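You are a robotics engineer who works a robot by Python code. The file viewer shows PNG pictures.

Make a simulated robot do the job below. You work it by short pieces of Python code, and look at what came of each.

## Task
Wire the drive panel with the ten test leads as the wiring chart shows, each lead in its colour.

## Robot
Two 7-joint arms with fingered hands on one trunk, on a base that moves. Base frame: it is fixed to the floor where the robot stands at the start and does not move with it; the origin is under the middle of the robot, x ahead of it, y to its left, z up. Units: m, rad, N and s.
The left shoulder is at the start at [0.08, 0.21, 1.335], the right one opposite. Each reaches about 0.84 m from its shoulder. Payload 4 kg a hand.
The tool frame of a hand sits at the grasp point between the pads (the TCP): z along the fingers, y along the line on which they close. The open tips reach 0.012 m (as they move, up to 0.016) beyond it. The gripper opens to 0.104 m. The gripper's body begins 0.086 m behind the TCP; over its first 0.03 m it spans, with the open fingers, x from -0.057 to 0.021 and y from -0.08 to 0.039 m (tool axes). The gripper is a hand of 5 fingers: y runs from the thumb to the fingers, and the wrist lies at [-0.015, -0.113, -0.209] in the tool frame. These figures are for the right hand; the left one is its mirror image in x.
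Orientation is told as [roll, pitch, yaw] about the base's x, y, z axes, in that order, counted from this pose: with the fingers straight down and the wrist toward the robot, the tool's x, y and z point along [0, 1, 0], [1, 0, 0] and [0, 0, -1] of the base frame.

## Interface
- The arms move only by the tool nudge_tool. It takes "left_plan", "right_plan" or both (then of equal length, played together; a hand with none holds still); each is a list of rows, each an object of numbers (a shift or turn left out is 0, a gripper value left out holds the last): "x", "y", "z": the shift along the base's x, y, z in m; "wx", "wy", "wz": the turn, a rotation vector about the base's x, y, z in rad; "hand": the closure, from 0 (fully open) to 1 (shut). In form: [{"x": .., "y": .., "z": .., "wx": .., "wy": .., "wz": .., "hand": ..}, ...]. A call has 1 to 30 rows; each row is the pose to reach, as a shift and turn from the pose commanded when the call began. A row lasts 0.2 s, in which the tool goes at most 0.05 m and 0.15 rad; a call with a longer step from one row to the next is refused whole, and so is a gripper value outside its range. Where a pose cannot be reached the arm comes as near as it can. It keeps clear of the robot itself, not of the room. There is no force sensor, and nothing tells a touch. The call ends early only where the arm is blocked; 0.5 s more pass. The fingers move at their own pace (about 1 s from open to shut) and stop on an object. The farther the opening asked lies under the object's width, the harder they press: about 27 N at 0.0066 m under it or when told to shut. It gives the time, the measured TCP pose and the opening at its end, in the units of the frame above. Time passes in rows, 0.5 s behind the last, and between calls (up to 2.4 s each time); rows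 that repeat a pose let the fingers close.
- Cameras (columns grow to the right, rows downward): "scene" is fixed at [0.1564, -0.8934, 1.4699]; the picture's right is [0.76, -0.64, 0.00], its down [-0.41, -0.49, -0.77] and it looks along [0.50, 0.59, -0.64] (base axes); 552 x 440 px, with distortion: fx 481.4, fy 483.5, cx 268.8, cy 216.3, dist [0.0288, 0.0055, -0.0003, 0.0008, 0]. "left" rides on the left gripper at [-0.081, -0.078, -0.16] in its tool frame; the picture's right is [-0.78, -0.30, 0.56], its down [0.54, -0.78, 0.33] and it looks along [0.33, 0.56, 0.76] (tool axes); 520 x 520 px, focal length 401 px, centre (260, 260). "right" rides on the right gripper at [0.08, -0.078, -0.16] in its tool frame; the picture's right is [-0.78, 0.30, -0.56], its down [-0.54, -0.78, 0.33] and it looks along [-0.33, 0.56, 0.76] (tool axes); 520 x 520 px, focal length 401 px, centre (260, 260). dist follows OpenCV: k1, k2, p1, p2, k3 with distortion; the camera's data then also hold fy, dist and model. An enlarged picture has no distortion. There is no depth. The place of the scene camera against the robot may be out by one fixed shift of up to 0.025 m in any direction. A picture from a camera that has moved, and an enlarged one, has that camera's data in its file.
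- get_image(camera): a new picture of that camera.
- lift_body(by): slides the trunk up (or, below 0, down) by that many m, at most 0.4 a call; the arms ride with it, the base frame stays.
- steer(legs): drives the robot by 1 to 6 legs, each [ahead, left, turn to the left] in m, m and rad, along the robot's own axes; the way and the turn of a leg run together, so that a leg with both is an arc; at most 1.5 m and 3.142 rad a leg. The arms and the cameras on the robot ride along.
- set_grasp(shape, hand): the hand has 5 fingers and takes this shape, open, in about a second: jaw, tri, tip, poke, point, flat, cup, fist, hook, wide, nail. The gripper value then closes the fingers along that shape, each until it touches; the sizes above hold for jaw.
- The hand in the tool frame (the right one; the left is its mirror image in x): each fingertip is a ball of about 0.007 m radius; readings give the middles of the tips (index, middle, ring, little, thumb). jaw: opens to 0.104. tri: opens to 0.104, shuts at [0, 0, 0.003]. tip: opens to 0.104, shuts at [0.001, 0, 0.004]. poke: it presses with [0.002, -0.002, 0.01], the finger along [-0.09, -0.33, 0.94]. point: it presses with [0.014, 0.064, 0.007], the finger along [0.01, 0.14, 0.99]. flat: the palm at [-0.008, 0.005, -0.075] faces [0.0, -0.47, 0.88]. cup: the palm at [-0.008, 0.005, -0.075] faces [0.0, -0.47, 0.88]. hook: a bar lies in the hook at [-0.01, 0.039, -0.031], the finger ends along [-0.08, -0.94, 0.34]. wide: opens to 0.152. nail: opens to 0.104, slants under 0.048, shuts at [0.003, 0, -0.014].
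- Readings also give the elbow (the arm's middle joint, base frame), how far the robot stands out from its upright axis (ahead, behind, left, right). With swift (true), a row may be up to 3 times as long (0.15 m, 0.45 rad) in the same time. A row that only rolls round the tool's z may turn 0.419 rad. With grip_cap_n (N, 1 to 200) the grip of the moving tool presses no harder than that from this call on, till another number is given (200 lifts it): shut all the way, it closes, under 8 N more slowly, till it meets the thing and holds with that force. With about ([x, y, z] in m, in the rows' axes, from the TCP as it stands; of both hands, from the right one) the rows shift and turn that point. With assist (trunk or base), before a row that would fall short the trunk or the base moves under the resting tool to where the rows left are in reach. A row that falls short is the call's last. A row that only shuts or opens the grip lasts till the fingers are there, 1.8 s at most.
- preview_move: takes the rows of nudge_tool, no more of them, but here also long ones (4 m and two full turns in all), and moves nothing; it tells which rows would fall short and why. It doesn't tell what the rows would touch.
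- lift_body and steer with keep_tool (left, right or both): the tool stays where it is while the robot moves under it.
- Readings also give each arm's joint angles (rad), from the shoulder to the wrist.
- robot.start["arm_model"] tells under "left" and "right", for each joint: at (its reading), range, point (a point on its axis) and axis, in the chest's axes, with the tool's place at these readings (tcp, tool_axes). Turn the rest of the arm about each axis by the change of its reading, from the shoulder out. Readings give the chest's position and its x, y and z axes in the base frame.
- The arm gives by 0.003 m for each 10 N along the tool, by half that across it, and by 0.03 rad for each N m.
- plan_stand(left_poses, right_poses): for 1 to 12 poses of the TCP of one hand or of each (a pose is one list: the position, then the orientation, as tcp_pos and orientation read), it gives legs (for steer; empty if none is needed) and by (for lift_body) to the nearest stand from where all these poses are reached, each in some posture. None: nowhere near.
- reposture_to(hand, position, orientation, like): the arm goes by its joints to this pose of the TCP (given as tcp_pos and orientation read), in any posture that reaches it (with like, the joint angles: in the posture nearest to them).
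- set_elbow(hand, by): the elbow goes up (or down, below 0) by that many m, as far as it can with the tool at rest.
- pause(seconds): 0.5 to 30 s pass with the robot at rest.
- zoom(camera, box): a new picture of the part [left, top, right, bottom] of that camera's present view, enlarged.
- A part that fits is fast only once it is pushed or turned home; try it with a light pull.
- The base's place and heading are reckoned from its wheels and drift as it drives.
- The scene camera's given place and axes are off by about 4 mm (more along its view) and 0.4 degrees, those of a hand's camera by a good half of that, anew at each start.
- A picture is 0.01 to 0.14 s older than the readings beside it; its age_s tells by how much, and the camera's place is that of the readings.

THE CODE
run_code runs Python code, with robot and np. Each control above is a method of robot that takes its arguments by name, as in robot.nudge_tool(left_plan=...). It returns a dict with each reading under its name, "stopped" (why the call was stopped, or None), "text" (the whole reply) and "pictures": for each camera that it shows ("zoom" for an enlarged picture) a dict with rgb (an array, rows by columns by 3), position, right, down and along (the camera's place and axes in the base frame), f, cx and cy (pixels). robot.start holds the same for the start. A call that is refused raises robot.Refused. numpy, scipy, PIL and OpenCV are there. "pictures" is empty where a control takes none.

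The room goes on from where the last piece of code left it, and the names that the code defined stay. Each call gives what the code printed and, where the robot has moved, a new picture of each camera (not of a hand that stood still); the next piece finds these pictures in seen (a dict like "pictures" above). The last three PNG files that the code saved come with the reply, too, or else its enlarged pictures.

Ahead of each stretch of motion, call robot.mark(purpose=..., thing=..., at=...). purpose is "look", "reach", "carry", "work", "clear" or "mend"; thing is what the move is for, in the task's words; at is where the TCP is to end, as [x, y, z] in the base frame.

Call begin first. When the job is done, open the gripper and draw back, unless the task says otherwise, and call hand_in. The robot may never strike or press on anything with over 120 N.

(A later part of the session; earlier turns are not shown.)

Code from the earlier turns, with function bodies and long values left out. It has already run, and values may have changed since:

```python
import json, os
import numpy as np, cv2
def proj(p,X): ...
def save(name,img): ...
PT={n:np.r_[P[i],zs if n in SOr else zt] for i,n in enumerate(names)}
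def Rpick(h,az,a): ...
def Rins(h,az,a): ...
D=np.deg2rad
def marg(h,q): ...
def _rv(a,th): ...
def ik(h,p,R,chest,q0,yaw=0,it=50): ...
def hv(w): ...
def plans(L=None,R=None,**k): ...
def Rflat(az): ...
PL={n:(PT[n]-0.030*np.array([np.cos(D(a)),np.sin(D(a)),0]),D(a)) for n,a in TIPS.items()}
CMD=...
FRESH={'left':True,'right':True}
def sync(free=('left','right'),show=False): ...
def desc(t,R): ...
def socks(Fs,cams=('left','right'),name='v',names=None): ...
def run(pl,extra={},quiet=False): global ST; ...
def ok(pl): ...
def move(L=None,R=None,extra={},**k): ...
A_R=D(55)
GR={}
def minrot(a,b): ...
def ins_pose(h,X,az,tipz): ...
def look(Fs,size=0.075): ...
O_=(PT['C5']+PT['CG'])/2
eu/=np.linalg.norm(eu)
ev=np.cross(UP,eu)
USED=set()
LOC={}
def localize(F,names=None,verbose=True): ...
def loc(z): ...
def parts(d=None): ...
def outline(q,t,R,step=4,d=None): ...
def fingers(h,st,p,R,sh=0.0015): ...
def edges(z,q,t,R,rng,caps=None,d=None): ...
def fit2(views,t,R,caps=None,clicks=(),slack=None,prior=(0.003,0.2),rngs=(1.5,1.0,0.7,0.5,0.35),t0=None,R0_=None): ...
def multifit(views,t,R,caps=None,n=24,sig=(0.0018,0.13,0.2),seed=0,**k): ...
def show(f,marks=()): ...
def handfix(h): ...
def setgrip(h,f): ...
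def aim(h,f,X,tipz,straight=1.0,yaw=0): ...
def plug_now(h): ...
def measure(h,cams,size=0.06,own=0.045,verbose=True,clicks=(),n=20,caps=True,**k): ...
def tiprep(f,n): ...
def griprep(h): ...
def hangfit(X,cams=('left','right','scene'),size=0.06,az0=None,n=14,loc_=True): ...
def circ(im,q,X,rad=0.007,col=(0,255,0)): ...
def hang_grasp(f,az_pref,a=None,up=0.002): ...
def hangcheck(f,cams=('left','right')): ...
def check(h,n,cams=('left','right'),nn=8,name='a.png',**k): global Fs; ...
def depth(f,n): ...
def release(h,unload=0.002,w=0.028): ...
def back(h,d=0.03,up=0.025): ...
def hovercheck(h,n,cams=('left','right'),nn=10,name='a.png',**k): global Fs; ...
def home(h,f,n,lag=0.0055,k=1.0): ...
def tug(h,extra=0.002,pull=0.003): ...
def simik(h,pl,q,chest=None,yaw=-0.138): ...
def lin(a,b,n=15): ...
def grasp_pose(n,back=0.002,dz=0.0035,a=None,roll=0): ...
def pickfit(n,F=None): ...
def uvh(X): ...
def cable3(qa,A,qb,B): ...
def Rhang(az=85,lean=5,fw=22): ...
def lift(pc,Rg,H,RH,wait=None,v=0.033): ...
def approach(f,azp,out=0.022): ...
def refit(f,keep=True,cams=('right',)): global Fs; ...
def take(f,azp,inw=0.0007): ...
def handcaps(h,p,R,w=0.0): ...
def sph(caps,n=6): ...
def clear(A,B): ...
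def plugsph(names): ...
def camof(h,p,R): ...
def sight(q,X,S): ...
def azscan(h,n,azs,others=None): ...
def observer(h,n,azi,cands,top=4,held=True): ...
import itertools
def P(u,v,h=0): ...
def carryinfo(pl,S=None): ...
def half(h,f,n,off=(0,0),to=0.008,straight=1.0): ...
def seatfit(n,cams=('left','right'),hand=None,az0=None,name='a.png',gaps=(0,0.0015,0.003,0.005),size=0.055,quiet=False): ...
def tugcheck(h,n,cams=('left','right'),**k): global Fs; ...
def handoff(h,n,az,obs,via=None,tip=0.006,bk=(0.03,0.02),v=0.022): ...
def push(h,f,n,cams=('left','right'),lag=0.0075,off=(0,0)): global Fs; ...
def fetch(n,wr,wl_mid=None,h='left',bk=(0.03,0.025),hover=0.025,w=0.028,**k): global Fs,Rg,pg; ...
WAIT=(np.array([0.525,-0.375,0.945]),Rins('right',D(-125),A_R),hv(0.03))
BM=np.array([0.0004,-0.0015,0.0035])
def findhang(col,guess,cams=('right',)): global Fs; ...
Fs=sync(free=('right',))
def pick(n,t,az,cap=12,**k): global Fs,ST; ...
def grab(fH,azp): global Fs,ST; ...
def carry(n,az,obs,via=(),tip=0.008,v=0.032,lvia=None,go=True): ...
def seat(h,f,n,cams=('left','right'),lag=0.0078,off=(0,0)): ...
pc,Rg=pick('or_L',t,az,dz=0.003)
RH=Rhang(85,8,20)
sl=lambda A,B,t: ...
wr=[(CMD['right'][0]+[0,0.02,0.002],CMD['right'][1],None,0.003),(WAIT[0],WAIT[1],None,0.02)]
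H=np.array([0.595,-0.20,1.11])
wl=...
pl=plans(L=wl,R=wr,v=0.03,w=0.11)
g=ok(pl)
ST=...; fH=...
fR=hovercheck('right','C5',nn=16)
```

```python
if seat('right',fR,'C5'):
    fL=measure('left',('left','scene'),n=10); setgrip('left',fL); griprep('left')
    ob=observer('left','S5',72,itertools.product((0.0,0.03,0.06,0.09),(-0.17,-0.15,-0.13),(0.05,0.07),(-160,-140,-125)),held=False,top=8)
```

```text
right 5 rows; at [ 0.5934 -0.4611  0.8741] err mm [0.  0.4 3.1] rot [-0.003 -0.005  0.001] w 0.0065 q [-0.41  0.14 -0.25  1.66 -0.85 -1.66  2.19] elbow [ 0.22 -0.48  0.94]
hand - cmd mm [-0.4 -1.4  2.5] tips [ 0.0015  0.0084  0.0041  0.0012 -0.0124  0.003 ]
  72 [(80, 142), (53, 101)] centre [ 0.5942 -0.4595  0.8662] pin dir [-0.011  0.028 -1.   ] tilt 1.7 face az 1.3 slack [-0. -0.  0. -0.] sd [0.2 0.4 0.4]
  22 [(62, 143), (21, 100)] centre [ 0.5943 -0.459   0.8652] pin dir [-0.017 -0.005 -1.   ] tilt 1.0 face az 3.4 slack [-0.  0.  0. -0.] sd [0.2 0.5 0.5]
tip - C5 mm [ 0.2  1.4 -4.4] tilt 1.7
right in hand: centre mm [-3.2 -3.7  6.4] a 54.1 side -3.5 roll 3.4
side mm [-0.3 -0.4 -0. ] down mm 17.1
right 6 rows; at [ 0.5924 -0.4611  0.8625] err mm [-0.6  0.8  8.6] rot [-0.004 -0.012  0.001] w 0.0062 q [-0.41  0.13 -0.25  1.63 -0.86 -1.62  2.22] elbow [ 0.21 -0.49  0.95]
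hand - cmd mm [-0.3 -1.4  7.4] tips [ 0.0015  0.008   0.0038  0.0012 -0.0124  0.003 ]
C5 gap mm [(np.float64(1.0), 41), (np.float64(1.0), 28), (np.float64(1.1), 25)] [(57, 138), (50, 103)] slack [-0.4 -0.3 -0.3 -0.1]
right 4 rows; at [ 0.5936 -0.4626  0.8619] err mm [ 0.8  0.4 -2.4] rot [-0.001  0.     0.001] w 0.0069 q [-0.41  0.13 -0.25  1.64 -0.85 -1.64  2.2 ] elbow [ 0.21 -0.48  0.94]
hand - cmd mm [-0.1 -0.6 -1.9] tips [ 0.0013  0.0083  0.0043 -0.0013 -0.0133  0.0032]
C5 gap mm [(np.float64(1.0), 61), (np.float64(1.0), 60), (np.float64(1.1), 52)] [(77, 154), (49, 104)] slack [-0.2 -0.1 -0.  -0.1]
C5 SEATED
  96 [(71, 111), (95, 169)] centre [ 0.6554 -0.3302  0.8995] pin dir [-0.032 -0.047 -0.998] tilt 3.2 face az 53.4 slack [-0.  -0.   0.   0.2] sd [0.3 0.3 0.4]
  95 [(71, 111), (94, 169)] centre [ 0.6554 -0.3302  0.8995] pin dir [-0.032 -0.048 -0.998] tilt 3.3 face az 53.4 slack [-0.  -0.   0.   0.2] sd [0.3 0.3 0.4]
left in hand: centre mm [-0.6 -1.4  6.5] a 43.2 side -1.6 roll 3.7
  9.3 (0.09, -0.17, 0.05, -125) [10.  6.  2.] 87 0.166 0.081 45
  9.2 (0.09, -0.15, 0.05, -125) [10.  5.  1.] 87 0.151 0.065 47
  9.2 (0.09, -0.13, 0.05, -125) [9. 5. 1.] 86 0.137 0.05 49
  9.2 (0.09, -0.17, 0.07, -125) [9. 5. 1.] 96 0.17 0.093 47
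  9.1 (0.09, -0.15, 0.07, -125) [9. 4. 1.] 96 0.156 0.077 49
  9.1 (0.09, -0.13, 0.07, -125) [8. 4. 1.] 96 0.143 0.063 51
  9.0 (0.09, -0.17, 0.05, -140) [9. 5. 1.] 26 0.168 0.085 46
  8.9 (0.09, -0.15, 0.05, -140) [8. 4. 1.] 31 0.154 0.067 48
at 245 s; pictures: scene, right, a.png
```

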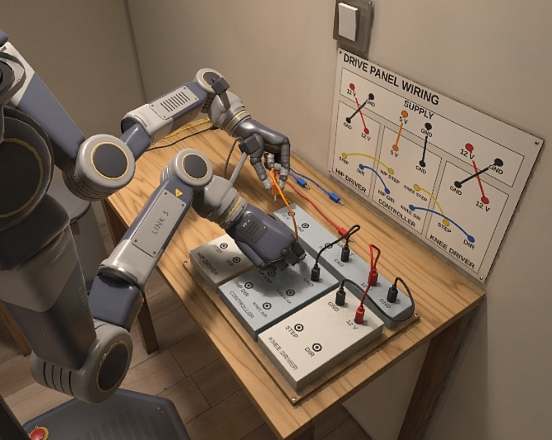

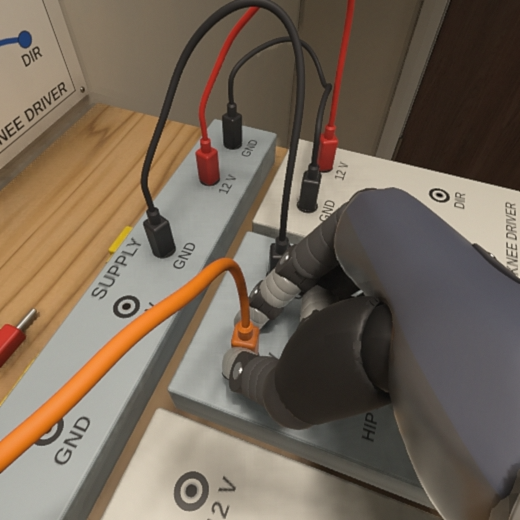

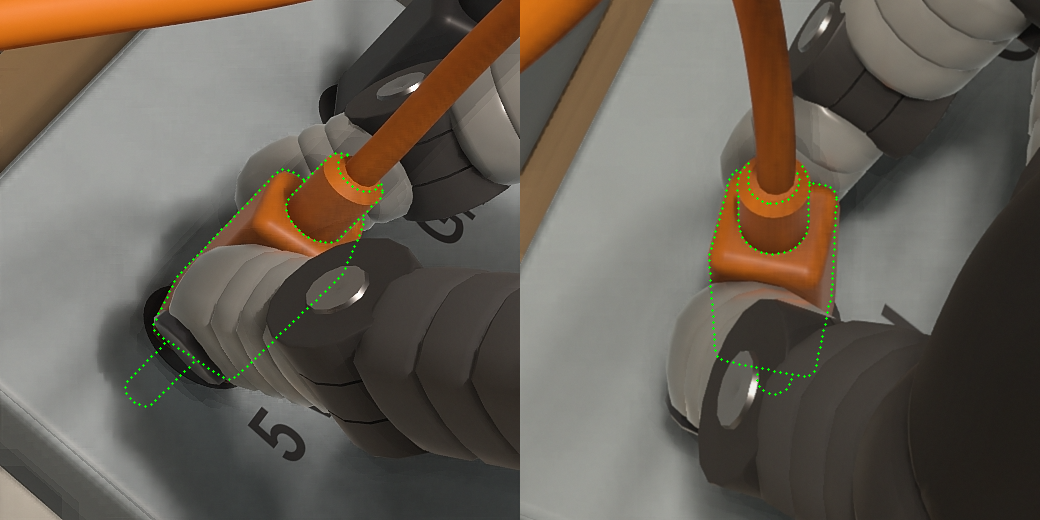

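```python
r=handoff('left','S5',72,(0.06,-0.165,0.055,-135),bk=(0.035,0.02))
fL=hovercheck('left','S5',nn=14)
```

```text
boots apart 0.000..0.000; hands 0.073; plugs L 0.030 R -0.006; over panel L 0.006 R 0.012
left 11 rows; at [ 0.6689 -0.4662  0.8798] err mm [-0.   0.1 -0.9] rot [ 0.001 -0.    -0.004] w 0.0052 q [-1.04  0.75  1.27  1.19  0.25 -1.03 -0.28] elbow [ 0.31 -0.26  1.02]
right 11 rows; at [ 0.4961 -0.5179  0.9279] err mm [-0.7 -0.3  1. ] rot [0.003 0.001 0.003] w 0.0274 q [-0.35 -0.46  0.39  2.3   0.15 -1.01  0.9 ] elbow [ 0.04 -0.51  0.98]
sockets seen {'left': 1, 'right': 6} tips [-0.0006  0.0095  0.0045  0.0001 -0.012   0.003 ]
  88 [(72, 110), (83, 156)] centre [ 0.6655 -0.4712  0.8767] pin dir [-0.027 -0.025 -0.999] tilt 2.1 face az 67.4 slack [-0.1  0.1  0.1 -0.1] sd [0.4 0.2 0.3]
  88 [(70, 110), (85, 156)] centre [ 0.6655 -0.4712  0.8767] pin dir [-0.028 -0.024 -0.999] tilt 2.1 face az 67.5 slack [-0.1  0.1  0.1 -0.1] sd [0.4 0.2 0.3]
tip - S5 mm [-1.3 -1.1  6.1] tilt 2.1
left in hand: centre mm [-0.8 -1.4  6.4] a 45.0 side -2.5 roll 4.5
at 250 s; pictures: scene, right, left, a.png
```

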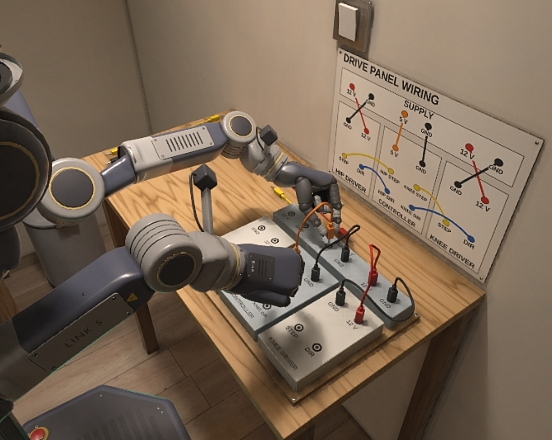

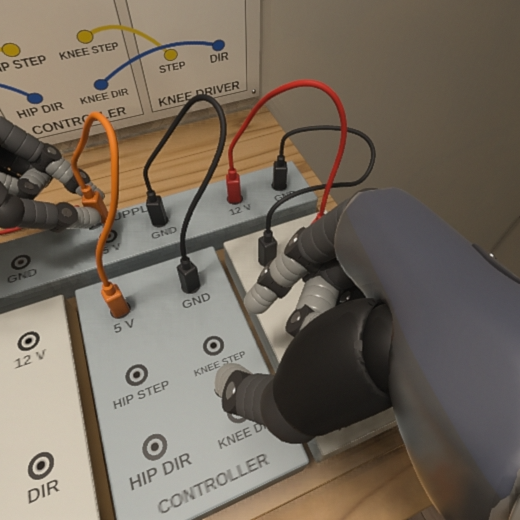

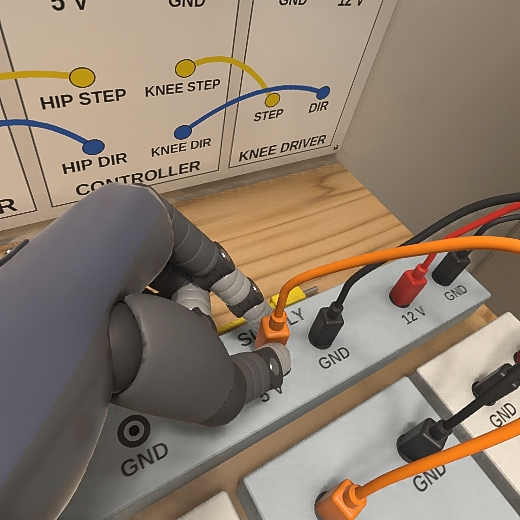

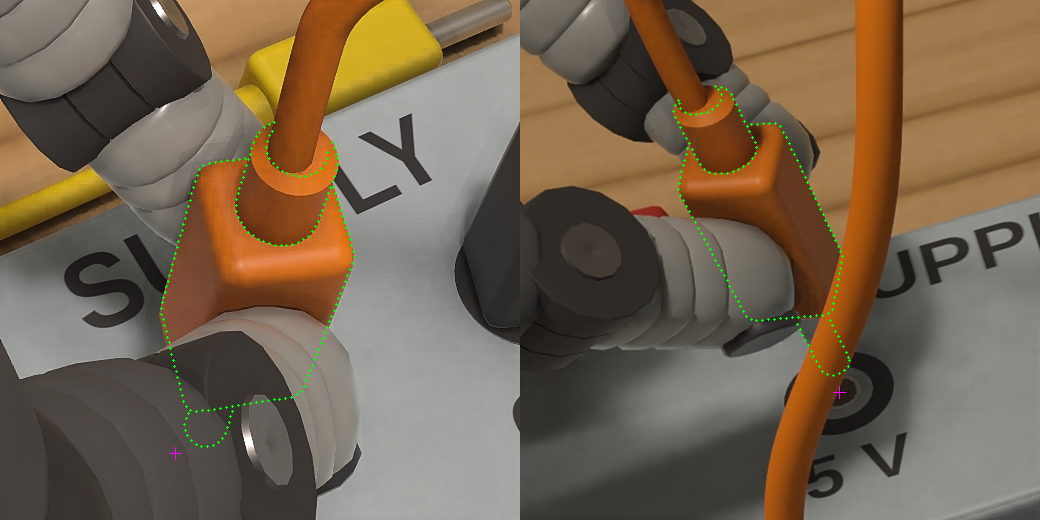

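```python
localize(Fs['scene'],verbose=False)
f3=measure('left',('left','right','scene'),n=8); tiprep(f3,'S5')
seat('left',f3,'S5',off=(-0.0003,0))
```

```text
149 [(69, 110), (86, 156), (99, 154)] centre [ 0.6655 -0.4713  0.8766] pin dir [-0.029 -0.026 -0.999] tilt 2.2 face az 67.3 slack [-0.1  0.1  0.1 -0.1  0.1  0.1] sd [0.3 0.2 0.3]
  148 [(69, 110), (86, 156), (97, 153)] centre [ 0.6655 -0.4713  0.8766] pin dir [-0.029 -0.026 -0.999] tilt 2.3 face az 67.3 slack [-0.1  0.1  0.1 -0.1  0.1  0.1] sd [0.3 0.2 0.3]
tip - S5 mm [-1.4 -1.2  6. ] tilt 2.2
left 5 rows; at [ 0.6695 -0.4653  0.8688] err mm [0.7 0.6 2. ] rot [-0.005 -0.001 -0.   ] w 0.006 q [-1.05  0.73  1.27  1.17  0.26 -0.99 -0.31] elbow [ 0.31 -0.26  1.02]
hand - cmd mm [ 0.5 -0.3  1.5] tips [-0.0006  0.0095  0.0045 -0.0008 -0.0119  0.0033]
  76 [(73, 113), (70, 155)] centre [ 0.6667 -0.4709  0.8657] pin dir [-0.026  0.005 -1.   ] tilt 1.5 face az 69.4 slack [-0.1  0.1  0.1 -0.1] sd [0.4 0.2 0.3]
  41 [(66, 113), (42, 154)] centre [ 0.6662 -0.4703  0.8656] pin dir [-0.071  0.056 -0.996] tilt 5.2 face az 70.9 slack [-0.   0.1  0.1 -0.1] sd [0.3 0.3 0.3]
tip - S5 mm [-0.1  0.1 -5. ] tilt 1.5
left in hand: centre mm [-1.9 -1.2  5.5] a 45.2 side -4.3 roll 2.6
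side mm [-0.4  0.1 -0. ] down mm 17.5
left 6 rows; at [ 0.6705 -0.4645  0.8573] err mm [2.1 1.3 8. ] rot [-0.012 -0.003  0.   ] w 0.0063 q [-1.03  0.72  1.26  1.13  0.3  -0.95 -0.35] elbow [ 0.31 -0.25  1.01]
hand - cmd mm [1.2 0.4 7.8] tips [-0.0006  0.0088  0.0035 -0.0018 -0.0109  0.0031]
S5 gap mm [(np.float64(1.5), 32), (np.float64(1.6), 31), (np.float64(1.6), 29)] [(36, 111), (65, 150)] slack [-0.6 -0.2  0.2 -0.1]
left 4 rows; at [ 0.6687 -0.467   0.859 ] err mm [-0.7 -1.5 -1.1] rot [-0.     0.001 -0.   ] w 0.0046 q [-1.05  0.73  1.28  1.15  0.27 -0.97 -0.34] elbow [ 0.3  -0.26  1.02]
hand - cmd mm [-0.8 -1.1 -1.2] tips [-0.0012  0.01    0.0053 -0.0006 -0.011   0.003 ]
S5 gap mm [(np.float64(1.0), 57), (np.float64(1.0), 57), (np.float64(0.7), 54)] [(81, 107), (40, 147)] slack [ 0.1  0.1 -0.1 -0. ]
S5 SEATED
at 254 s; pictures: scene, left, a.png
```

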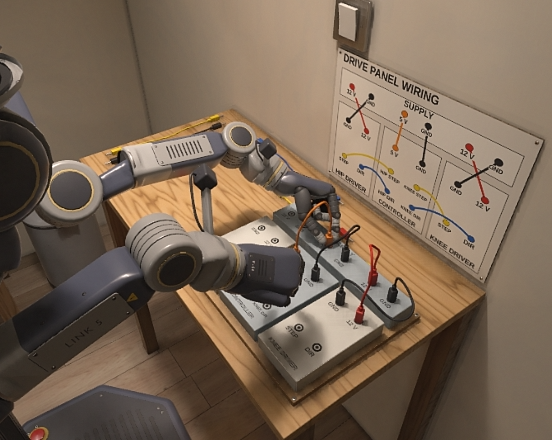

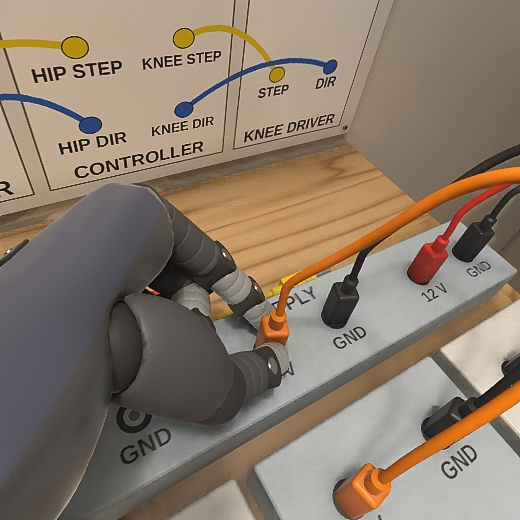

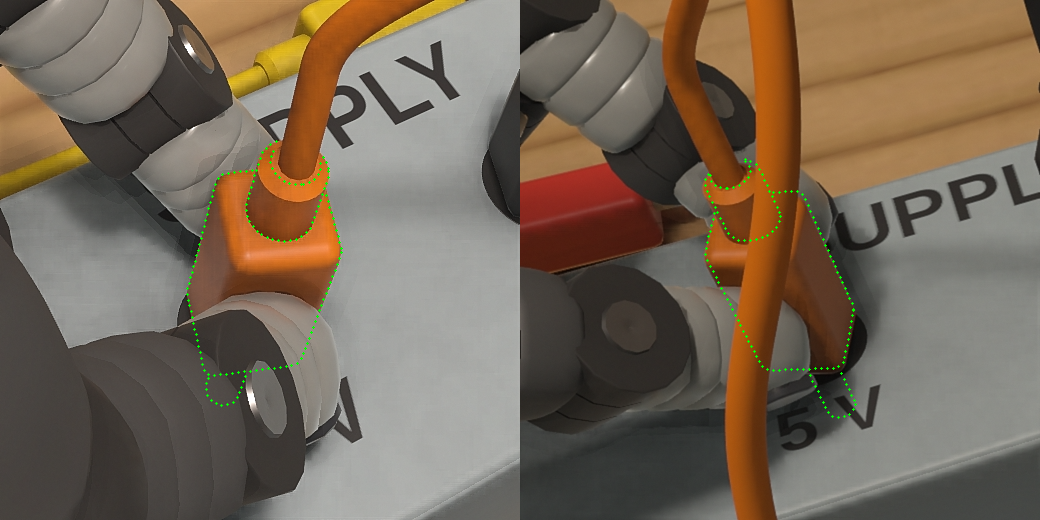

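```python
def arch(a,b,hh=0.135):
    s=np.linspace(0,np.pi,14); c=(PT[a]+PT[b])/2; d=(PT[a]-PT[b])/2
    return np.array([np.r_[c+d*np.cos(x)*(1+0.25*np.sin(x))+[0,0,0.04+(hh-0.04)*np.sin(x)],0.006] for x in s])
ARCH=[('S12c','K12'),('SGb','CG'),('S5','C5')]
def obst(): return np.concatenate([plugsph(USED)]+[arch(*a) for a in ARCH])
def boxclear(A):
    d=A[:,:3]-O_; u,v,z=d@eu,d@ev,d[:,2]
    box=np.linalg.norm(np.maximum(0,np.c_[np.abs(u)-0.167,np.abs(v+0.02)-0.12,z]),axis=1)-A[:,3]
    return box.min(),(A[6:,2]-A[6:,3]-0.7995)[np.r_[np.arange(0,12),np.arange(18,len(A)-6)]].min(),(0.255-v-A[:,3]).min()
for n in ('yel2_L','red2_L','blue1_L','blue2_L'):
    for a in (30,38,44,50):
        p,R=grasp_pose(n,dz=0.003,a=D(a)); A=sph(handcaps('left',p,R,0.009))
        print(n,a,uvh(PL[n][0]),'box %.3f table %.3f wall %.3f'%boxclear(A),'leads %.3f'%clear(A,obst()))
qs,pt=simik('left',lin(CMD['left'],grasp_pose('yel2_L',a=D(32)),20),ST['left_joint angles']); print(np.round(qs[-1],2),np.round(pt[3],2))
```

```text
yel2_L 30 [-244.  121.  -37.] box 0.031 table 0.014 wall 0.085 leads 0.036
yel2_L 38 [-244.  121.  -37.] box 0.021 table 0.012 wall 0.085 leads 0.027
yel2_L 44 [-244.  121.  -37.] box 0.012 table 0.011 wall 0.085 leads 0.019
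yel2_L 50 [-244.  121.  -37.] box -0.008 table 0.010 wall 0.085 leads 0.011
red2_L 30 [-341.  164.  -37.] box 0.055 table 0.014 wall 0.044 leads 0.131
red2_L 38 [-341.  164.  -37.] box 0.030 table 0.012 wall 0.044 leads 0.117
red2_L 44 [-341.  164.  -37.] box 0.012 table 0.011 wall 0.044 leads 0.108
red2_L 50 [-341.  164.  -37.] box -0.008 table 0.010 wall 0.044 leads 0.101
blue1_L 30 [-527.  187.  -37.] box 0.190 table 0.014 wall 0.020 leads 0.315
blue1_L 38 [-527.  187.  -37.] box 0.169 table 0.012 wall 0.020 leads 0.302
blue1_L 44 [-527.  187.  -37.] box 0.157 table 0.011 wall 0.020 leads 0.292
blue1_L 50 [-527.  187.  -37.] box 0.148 table 0.010 wall 0.020 leads 0.286
blue2_L 30 [-441.  210.  -37.] box 0.113 table 0.014 wall -0.004 leads 0.230
blue2_L 38 [-441.  210.  -37.] box 0.089 table 0.012 wall -0.004 leads 0.216
blue2_L 44 [-441.  210.  -37.] box 0.074 table 0.011 wall -0.004 leads 0.207
blue2_L 50 [-441.  210.  -37.] box 0.063 table 0.010 wall -0.004 leads 0.201
[-0.91  0.75  0.9   0.89 -1.34 -1.04  0.41] [ 0.33 -0.25  1.02]
at 254 s; pictures: none, as the robot has not moved
```

```python
def elbowdown(h):
    global ST
    ST=robot.set_elbow(hand=h,by=-0.15); FRESH[h]=True; print('elbow',ST[h+'_elbow'],ST[h+'_joint angles'])
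def carryinfo(pl,S=None):
    S=obst() if S is None else S; o=[]; n=len(list(pl.values())[0])
    for i in range(n):
        Hs={}; bo=[]
        for h in ('left','right'):
            x=pl[h][i] if h in pl else CMD[h]; A=sph(handcaps(h,x[0],x[1]))
            if GR.get(h) is not None:
                g,G=GR[h]; bo.append(x[0]+x[1]@(g-0.0215*G[:,0])); A=np.r_[A,np.array([np.r_[x[0]+x[1]@(g+s*G[:,0]),r_] for s,r_ in ((0,.007),(.012,.007),(.027,.002))])]
            Hs[h]=A
        o.append((np.linalg.norm(bo[0]-bo[1]) if len(bo)==2 else 0,clear(Hs['left'],Hs['right']),clear(Hs['left'],S),clear(Hs['right'],S),boxclear(Hs['left'])[0],boxclear(Hs['right'])[0],boxclear(Hs['left'])[2]))
    o=np.array(o); k=min(3,n-1)
    print('boots %.3f..%.3f; hands %.3f; leads L %.3f R %.3f; box L %.3f R %.3f; wall %.3f'%(o[:,0].min(),o[:,0].max(),o[:,1].min(),*o[k:,2:].min(0)))
robot.mark(purpose='clear',thing='orange plug in supply 5 V',at=list(back('left')[0])); release('left'); GR['left']=None
elbowdown('left')
pg,Rg=grasp_pose('yel2_L',dz=0.003,a=D(40))
wl=[back('left',0.035,0.025),(np.array([0.70,-0.30,0.93]),Rpick('left',D(80),D(0)),None),(pg+[0,0.005,0.07],Rpick('left',PL['yel2_L'][1],D(35)),None),(pg+[0,0,0.025],Rg,hv(0.026),0.02)]
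pl=plans(L=wl,v=0.04,w=0.13); carryinfo(pl); g=ok(pl)
if g:
    robot.mark(purpose='reach',thing='yellow test lead behind the panel',at=list(pg)); run(pl); Fs=sync(); t,az=pickfit('yel2_L')
```

```text
elbow [0.3213, -0.169, 0.9717] [-0.716, 0.487, 0.527, 1.14, 0.534, -0.846, 0.016]
boots 0.000..0.000; hands 0.132; leads L 0.020 R 0.071; box L 0.030 R 0.075; wall 0.088
left 19 rows; at [ 0.733  -0.257   0.8362] err mm [0.  1.  0.8] rot [-0.004  0.003  0.   ] w 0.0241 q [-0.59  0.68  0.08  0.85 -0.95 -1.35  0.51] elbow [ 0.38 -0.19  1.  ]
yel2_L seen at [ 0.7335 -0.2513  0.805 ] az 85.8 vs map mm [1.8 2.1 0. ] az 87.1
at 262 s; pictures: scene, left, a.png
```

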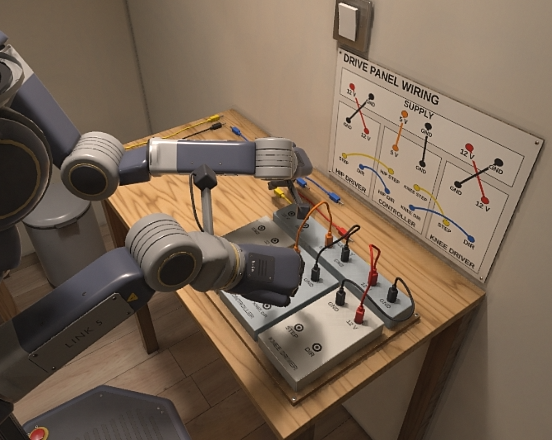

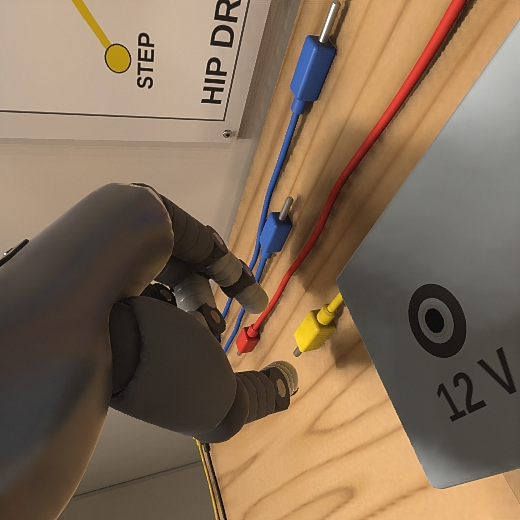

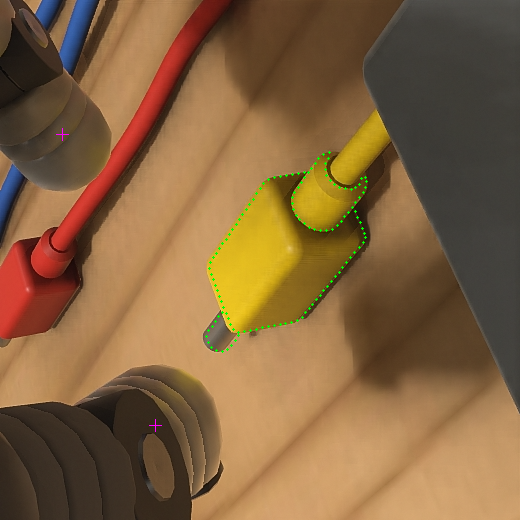

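```python
pc,Rg=pick('yel2_L',t,az,dz=0.003,a=D(40))
def slide(pc,Rg,az,steps):
    b=pc+Rg@BM; wl=[]
    for dx,dy,a in steps:
        R=Rpick('left',az,D(a)); wl.append((b+[dx,dy,0.0008]-R@BM,R,1.0))
    return wl
wl=slide(pc,Rg,az,[(0.0,0.04,40),(-0.002,0.13,42),(-0.004,0.24,55)])
pl=plans(L=wl,v=0.025,w=0.07); carryinfo(pl); g=ok(pl)
if g:
    robot.mark(purpose='carry',thing='yellow test lead',at=list(wl[-1][0])); run(pl)
    Fs=sync(free=('right',)); LOC['left']=(O_,np.zeros(6),0); g_,G_=GR['left']; GR['left']=(g_,_rv(np.array([0,1.,0]),D(-11))@G_)
    f=measure('left',('left',),n=10,prior=(0.001,0.1),sig=(0.001,0.08,0.04)); setgrip('left',f); griprep('left'); save('c.png',show(f))
```

```text
left 4 rows; at [ 0.736  -0.2575  0.8121] err mm [ 1.5 -1.3  1.9] rot [-0.001 -0.003 -0.002] w 0.0061 q [-0.58  0.67  0.06  0.78 -0.96 -1.29  0.56] elbow [ 0.38 -0.18  1.  ]
[-0.0004  0.0103  0.0051  0.0003 -0.0107  0.0036]
  -2 [(26, 110)] centre [ 0.7351 -0.2534  0.8057] pin dir [ 0.083  0.997 -0.003] tilt 89.9 face az 4.0 slack [ 0. -0.] sd [0.7 0.8 0.5]
  -2 [(26, 110)] centre [ 0.7351 -0.2534  0.8057] pin dir [ 0.083  0.997 -0.003] tilt 89.8 face az 5.4 slack [ 0. -0.] sd [0.7 0.8 0.5]
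left in hand: centre mm [-0.7 -0.8  7.1] a 40.1 side 0.4 roll 1.1
boots 0.000..0.000; hands 0.140; leads L 0.084 R 0.071; box L 0.021 R 0.075; wall 0.093
left 12 rows; at [ 0.7326 -0.0208  0.8165] err mm [ 2.1 -4.1  6.3] rot [-0.005 -0.011 -0.008] w 0.0025 q [-0.25  0.31  0.15  1.18 -1.11 -1.02  0.2 ] elbow [ 0.31 -0.1   0.95]
  1 [(27, 103)] centre [ 0.7317 -0.0154  0.8125] pin dir [0.147 0.988 0.047] tilt 92.7 face az -120.9 slack [-0.  0.] sd [1.1 0.9 0.3]
  0 [(26, 102)] centre [ 0.7317 -0.0154  0.8125] pin dir [0.148 0.988 0.048] tilt 92.8 face az -118.6 slack [-0.  0.] sd [1.  0.9 0.3]
left in hand: centre mm [-0.1 -1.3  7.1] a 52.2 side 3.9 roll 0.6
at 267 s; pictures: scene, left, c.png
```

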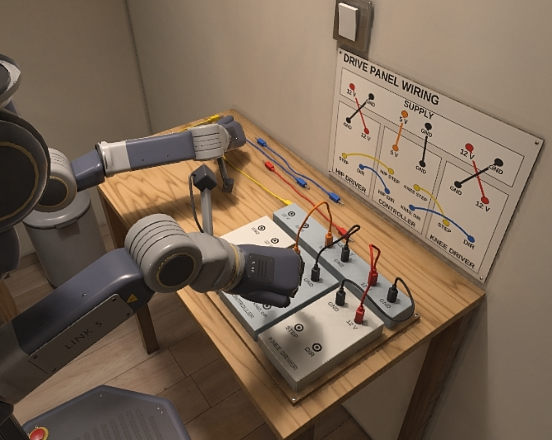

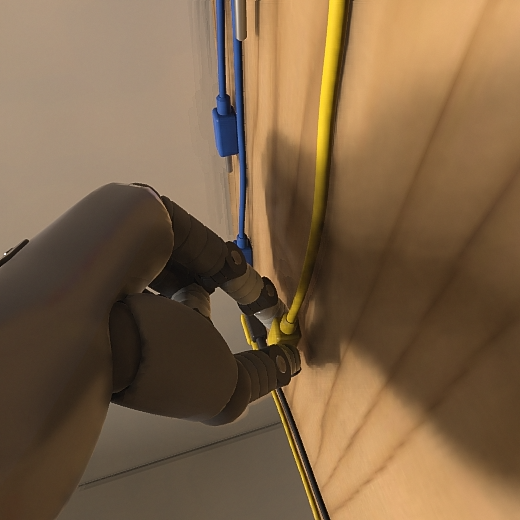

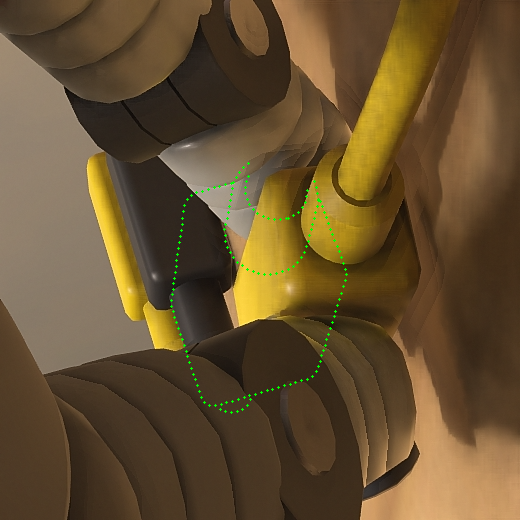

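```python
print(np.array(ST['left_fingertips'])[[0,4]].ravel())
pc,Rg=CMD['left']
r=move(L=[(pc+[0,-0.008,0.03],Rg,1.0)],v=0.012)
print(np.array(ST['left_fingertips'])[[0,4]].ravel())
Fs=sync(); LOC['left']=(O_,np.zeros(6),0); localize(Fs['scene'],verbose=False)
GR['left']=(np.array([-0.001,-0.001,0.006]),Rpick('left',0,D(48)).T@Rflat(0))
f=measure('left',('left',),n=16,prior=(0.0015,0.15),sig=(0.0015,0.12,0.1)); setgrip('left',f); griprep('left'); save('c.png',show(f))
```

```text
[-0.0078  0.0068  0.0046 -0.0045 -0.0141  0.0036]
left 3 rows; at [ 0.7302 -0.0251  0.8404] err mm [-0.3 -0.4  0.2] rot [-0.001  0.002 -0.004] w 0.0037 q [-0.26  0.31  0.14  1.26 -1.07 -1.08  0.12] elbow [ 0.31 -0.1   0.95]
[-0.0016  0.01    0.0056 -0.0031 -0.0116  0.0032]
  42 [(71, 110)] centre [ 0.7291 -0.0218  0.8343] pin dir [-0.082  0.977  0.196] tilt 101.3 face az -123.6 slack [ 0. -0.] sd [0.7 1.  0.3]
  42 [(71, 111)] centre [ 0.7291 -0.0218  0.8343] pin dir [-0.083  0.977  0.196] tilt 101.3 face az -123.7 slack [ 0. -0.] sd [0.8 1.  0.3]
left in hand: centre mm [-3.3 -1.5  5.8] a 43.6 side -9.0 roll 7.0
at 268 s; pictures: scene, left, c.png
```

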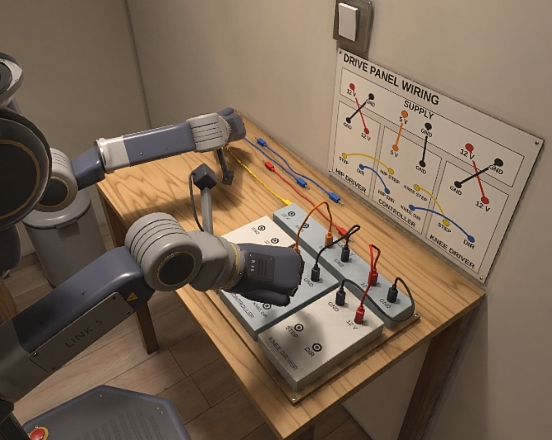

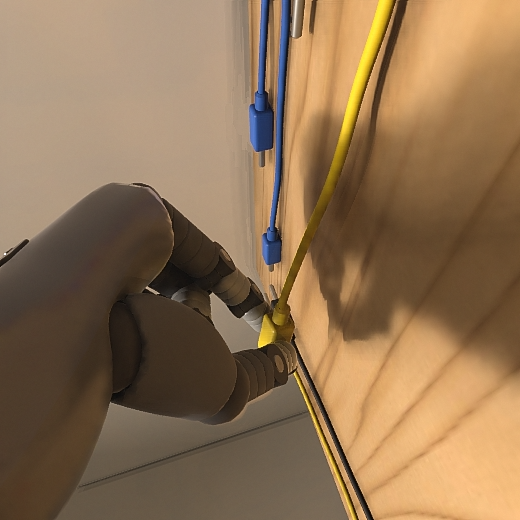

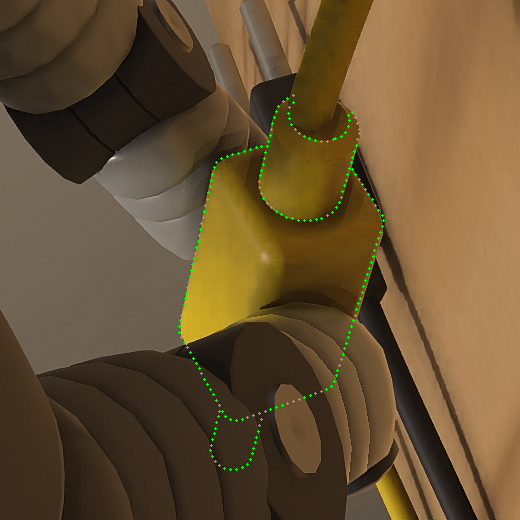

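```python
pc,Rg=CMD['left']; H=np.array([0.60,-0.20,1.11]); RH=Rhang(85,10,20)
wl=[(np.array([0.715,-0.08,0.95]),sl(Rg,RH,0.5),1.0),(np.array([0.67,-0.14,1.07]),sl(Rg,RH,0.95),1.0,0.028),(H,RH,1.0,0.016)]
wr=[(CMD['right'][0]+[0,0.02,0.005],CMD['right'][1],None,0.004),(WAIT[0]+[-0.01,0,0],WAIT[1],None,0.02)]
pl=plans(L=wl,R=wr,v=0.03,w=0.11); carryinfo(pl); g=ok(pl); print(g,len(pl['left']))
def hangstep(pl,H,name,wait=4):
    global ST,fH,fL
    robot.mark(purpose='carry',thing=name,at=list(H)); run(pl); ST=robot.pause(seconds=wait)
    fH=findhang(name,H+[-0.025,-0.07,-0.21])
    fL=measure('left',('left','scene'),n=12,sig=(0.002,0.12,0.1)); setgrip('left',fL); griprep('left'); save('a.png',show(fL))
if g: hangstep(pl,H,'yellow test lead',5)
```

```text
boots 0.000..0.000; hands 0.114; leads L 0.218 R 0.064; box L 0.145 R 0.076; wall 0.115
True 20
left 20 rows; at [ 0.6001 -0.1989  1.1103] err mm [0.1 1.1 0.3] rot [-0.005  0.001  0.002] w 0.0035 q [-0.45  0.51  0.23  2.36 -0.2  -1.84  0.1 ] elbow [ 0.35 -0.14  0.97]
right 20 rows; at [ 0.5156 -0.3748  0.9448] err mm [ 0.6  0.2 -0.2] rot [-0.003  0.003 -0.001] w 0.0274 q [-0.52 -0.24 -0.03  2.27 -0.3  -1.22  1.21] elbow [ 0.1  -0.52  0.96]
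[(np.float64(5.3), [0.579, -0.281, 0.892], 60), (np.float64(4.7), [0.579, -0.282, 0.892], 45)]
  80 [(119, 154)] centre [ 0.5743 -0.2837  0.8992] pin dir [ 0.038 -0.033 -0.999] tilt 2.9 face az 54.9 slack [ 0. -0.] sd [0.7 0.4 1.3]
  79 [(119, 154)] centre [ 0.5743 -0.2836  0.8992] pin dir [ 0.038 -0.033 -0.999] tilt 2.9 face az 55.1 slack [ 0. -0.] sd [0.7 0.4 1.3]
hanging: centre [ 0.5743 -0.2837  0.8992] pin dir [ 0.038 -0.033 -0.999] tilt 2.9 face az 54.9 [(119, 154)]
  63 [(78, 112), (39, 101)] centre [ 0.5996 -0.2024  1.1042] pin dir [ 0.285  0.679 -0.677] tilt 47.4 face az 98.0 slack [-0.1 -0.1 -0.1  0.5] sd [0.5 0.3 0.4]
  62 [(76, 112), (41, 103)] centre [ 0.5995 -0.2024  1.1042] pin dir [ 0.284  0.678 -0.678] tilt 47.3 face az 98.6 slack [-0.1 -0.  -0.1  0.5] sd [0.5 0.3 0.4]
left in hand: centre mm [-2.3 -2.1  6. ] a 37.1 side -1.2 roll 4.3
at 277 s; pictures: scene, right, left, b.png, a.png
```

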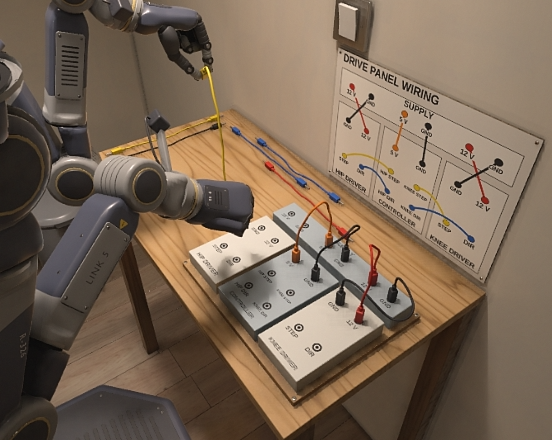

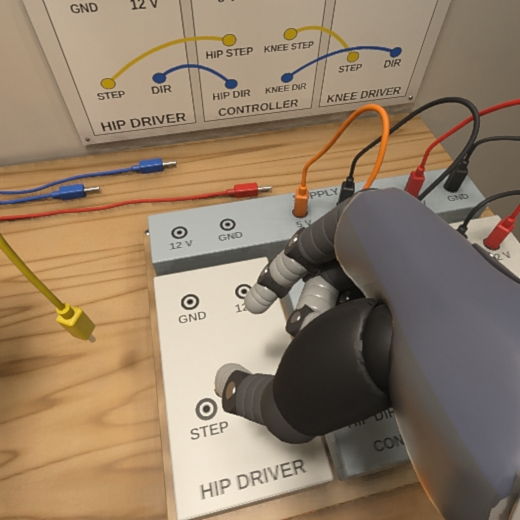

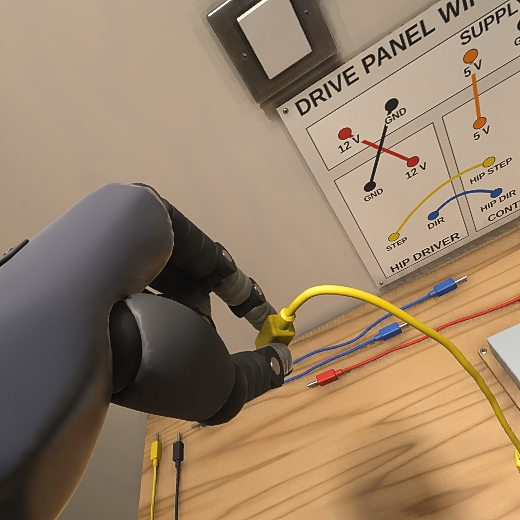

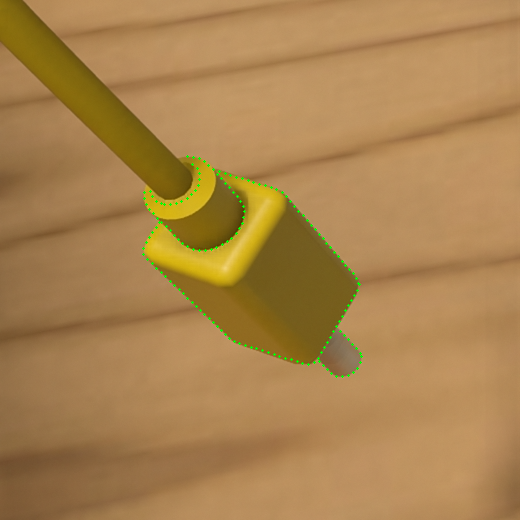

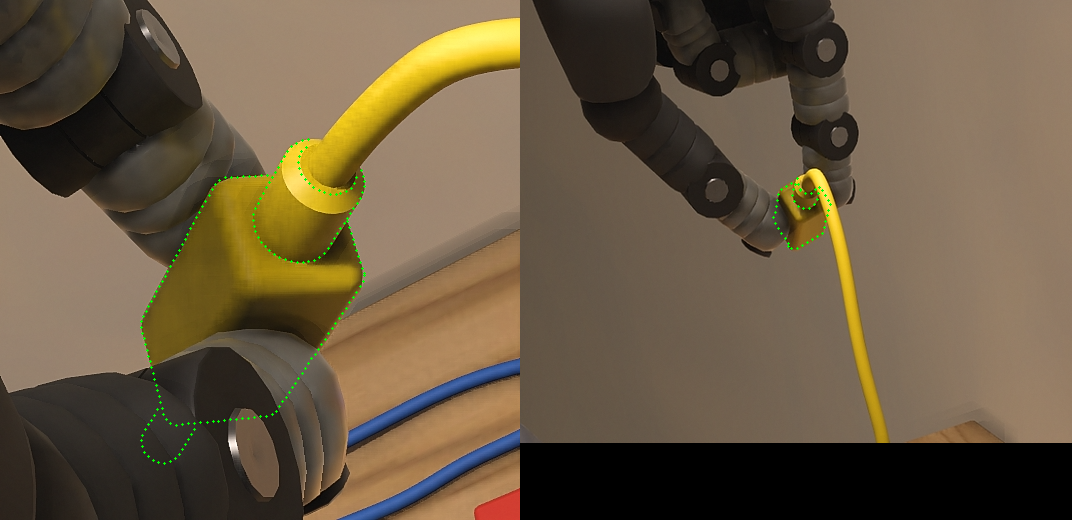

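```python
def azscan(h,n,azs,others=None):
    S=np.concatenate([plugsph([x for x in (others if others is not None else USED) if x!=n])]); AR=np.concatenate([arch(*a) for a in ARCH])
    for az in azs:
        p,R=ins_pose(h,PT[n],D(az),-0.017); A=sph(handcaps(h,p,R,0.007)); q,e,pt=ik(h,p,R,np.array(ST['chest position']),ST[h+'_joint angles'],yaw=-0.138)
        print(' ',h,n,'az',az,'plugs %.0f mm, arches %.0f, panel %.0f mm, reach %.3f/%.2f'%(clear(A,S)*1000,clear(A,AR)*1000,((A[12:,2]-A[12:,3]).min()-PT[n][2])*1000,e,marg(h,q)))
def observer(h,n,azi,cands,top=4,held=True):
    ob='left' if h=='right' else 'right'; pi,Ri=ins_pose(h,PT[n],D(azi),0.004); A=sph(handcaps(h,pi,Ri)); S=plugsph([x for x in USED if x!=n]); SA=obst(); out=[]
    for du,dv,dz,az in cands:
        X=PT[n]+du*eu+dv*ev
        p,R=ins_pose(ob,X,D(az),dz) if held else (X+[0,0,dz+0.03],Rins(ob,D(az),A_R))
        B=sph(handcaps(ob,p,R)); q=camof(ob,p,R); al=np.r_[A,B,S]
        uv=np.array([proj(q,PT[n]+[0,0,z]) for z in (0,0.045)]); mg=min(uv.min(),(520-uv).min())
        vis=[sight(q,PT[n]+[0,0,z],al) for z in (0.004,0.012,0.02)]
        d=PT[n]-q['position']; el=np.rad2deg(np.arcsin(-d[2]/np.linalg.norm(d)))
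        sc=min(vis[0],0.006)*1000+min(vis[1],0.004)*700+min(vis[2],0.003)*300+min(mg-25,0)*0.3+min(clear(A,B)-0.035,0)*500+min(clear(B,SA)-0.015,0)*500-max(el-55,0)*0.2
        out.append((sc,(du,dv,dz,az),np.round(np.array(vis)*1000),round(mg),round(clear(A,B),3),round(clear(B,SA),3),round(el),p,R))
    out.sort(key=lambda x:-x[0])
    for o in out[:top]: print('  %.1f'%o[0],*o[1:7])
    return out
fR=grab(fH,-130); os.remove('b.png')
azscan('right','KS',(-95,-110,-125,-140)); azscan('left','CKS',(95,110,120,130,140),USED|{'KS'})
ob=observer('right','KS',-115,itertools.product((-0.08,-0.10,-0.12,-0.14),(-0.03,-0.015,0,0.015),(0.03,0.05),(85,95,105,115)),top=6)
```

```text
grasp az -125 [ 0.5739 -0.2843  0.9042]
right 5 rows; at [ 0.5596 -0.3016  0.9072] err mm [-1.6  0.7  0. ] rot [-0.004 -0.002  0.   ] w 0.0274 q [-0.6  -0.05 -0.18  1.96 -0.53 -1.18  1.46] elbow [ 0.16 -0.51  0.95]
  94 [(64, 136), (106, 155)] centre [ 0.5749 -0.2824  0.8967] pin dir [ 0.025 -0.034 -0.999] tilt 2.4 face az 55.0 slack [-0.1  0.2  0.5 -0.9] sd [0.4 0.2 0.7]
  93 [(74, 136), (94, 155)] centre [ 0.5748 -0.2823  0.8966] pin dir [ 0.019 -0.029 -0.999] tilt 2.0 face az 54.3 slack [-0.1  0.2  0.5 -0.9] sd [0.3 0.2 0.7]
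plug - ball mid mm: outward 23.3 along pinch 0.3 up -8.0
right 5 rows; at [ 0.5757 -0.2828  0.9018] err mm [0.2 0.  0.7] rot [-0.001 -0.003 -0.004] w 0.0072 q [-0.61  0.04 -0.2   1.87 -0.53 -1.2   1.49] elbow [ 0.19 -0.49  0.94]
[ 0.0033  0.0078  0.0038  0.0005 -0.0137  0.0031]
  42 [(68, 101)] centre [ 0.5737 -0.2804  0.8963] pin dir [ 0.068 -0.006 -0.998] tilt 3.9 face az 62.1 slack [-0. -0.] sd [0.8 0.5 0.9]
  42 [(68, 101)] centre [ 0.5738 -0.2804  0.8964] pin dir [ 0.069 -0.006 -0.998] tilt 4.0 face az 62.1 slack [-0. -0.] sd [0.8 0.5 0.9]
right in hand: centre mm [-2.3 -3.2  4.2] a 57.8 side 1.0 roll 7.1
  right KS az -95 plugs 35 mm, arches 31, panel 6 mm, reach 0.000/0.71
  right KS az -110 plugs 41 mm, arches 38, panel 6 mm, reach 0.000/0.68
  right KS az -125 plugs 48 mm, arches 45, panel 6 mm, reach 0.000/0.57
  right KS az -140 plugs 53 mm, arches 54, panel 6 mm, reach 0.000/0.50
  left CKS az 95 plugs 9 mm, arches 9, panel -2 mm, reach 0.000/1.05
  left CKS az 110 plugs 20 mm, arches 18, panel -2 mm, reach 0.000/0.76
  left CKS az 120 plugs 26 mm, arches 26, panel -2 mm, reach 0.000/0.58
  left CKS az 130 plugs 29 mm, arches 34, panel -2 mm, reach 0.000/0.43
  left CKS az 140 plugs 33 mm, arches 40, panel -2 mm, reach 0.000/0.31
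  9.3 (-0.14, 0.015, 0.03, 85) [12.  7.  2.] 42 0.126 0.043 43
  9.2 (-0.14, 0, 0.03, 85) [12.  6.  1.] 57 0.125 0.055 43
  9.2 (-0.14, 0.015, 0.05, 85) [11.  6.  1.] 62 0.131 0.044 46
  9.1 (-0.14, -0.015, 0.03, 85) [12.  6.  1.] 70 0.125 0.068 42
  9.1 (-0.12, 0.015, 0.03, 85) [10.  6.  1.] 65 0.106 0.033 46
  9.1 (-0.14, -0.03, 0.03, 85) [12.  6.  1.] 82 0.126 0.082 41
at 282 s; pictures: scene, right, a.png
```

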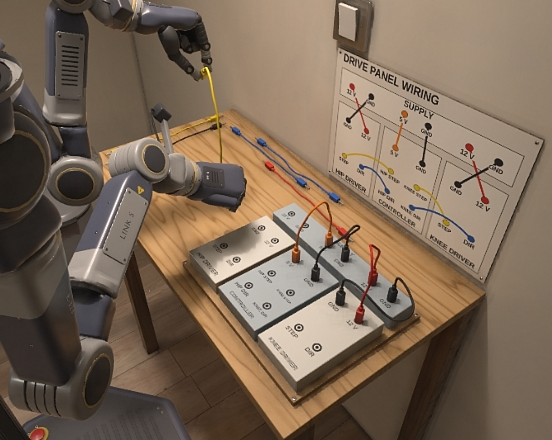

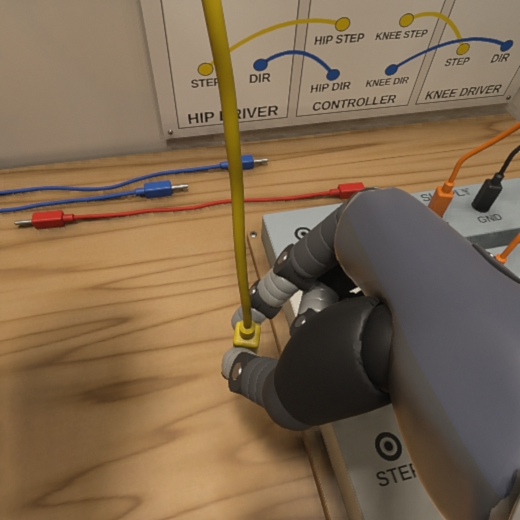

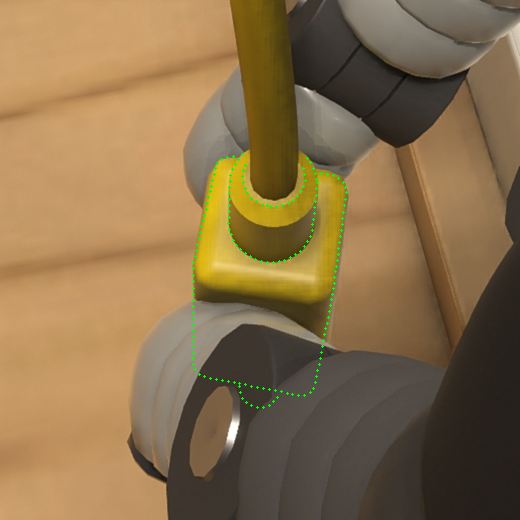

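```python
r=carry('KS',-115,(-0.13,-0.008,0.035,88),via=[(-0.11,-0.085,0.04,0.5),(0.02,-0.10,0.035,1.0)],lvia=[(np.array([0.56,-0.26,1.03]),Rhang(86,28,10),1.0),(np.array([0.52,-0.36,0.96]),Rhang(88,45,2),1.0)])
fR=hovercheck('right','KS',nn=16)
```

```text
boots 0.133..0.206; hands 0.068; leads L 0.059 R 0.043; box L 0.035 R 0.008; wall 0.260
left 15 rows; at [ 0.504  -0.4329  0.9065] err mm [-0.1  1.7 -0.9] rot [-0.002  0.002  0.001] w 0.0029 q [-0.75 -0.13 -0.02  1.86 -0.1  -0.66  1.24] elbow [ 0.21 -0.02  0.95]
right 15 rows; at [ 0.5016 -0.5727  0.8834] err mm [-0.9 -0.1  0.1] rot [0.006 0.002 0.   ] w 0.0071 q [-0.4  -0.24  0.88  2.    0.75 -1.23  0.06] elbow [ 0.1  -0.49  0.95]
sockets seen {'left': 3, 'right': 3} tips [ 0.0033  0.0078  0.0038  0.0025 -0.0138  0.0033]
  111 [(116, 161), (61, 102)] centre [ 0.4995 -0.5697  0.8789] pin dir [-0.024  0.048 -0.999] tilt 3.1 face az 68.5 slack [-0.1  0.   0.  -0. ] sd [0.2 0.2 0.3]
  111 [(116, 161), (61, 102)] centre [ 0.4995 -0.5697  0.879 ] pin dir [-0.023  0.048 -0.999] tilt 3.1 face az 68.5 slack [-0.1  0.   0.1 -0. ] sd [0.2 0.2 0.3]
tip - KS mm [-0.8  2.6  8.3] tilt 3.1
right in hand: centre mm [-1.  -3.8  3.9] a 59.5 side -1.3 roll 3.6
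at 285 s; pictures: scene, right, left, a.png
```

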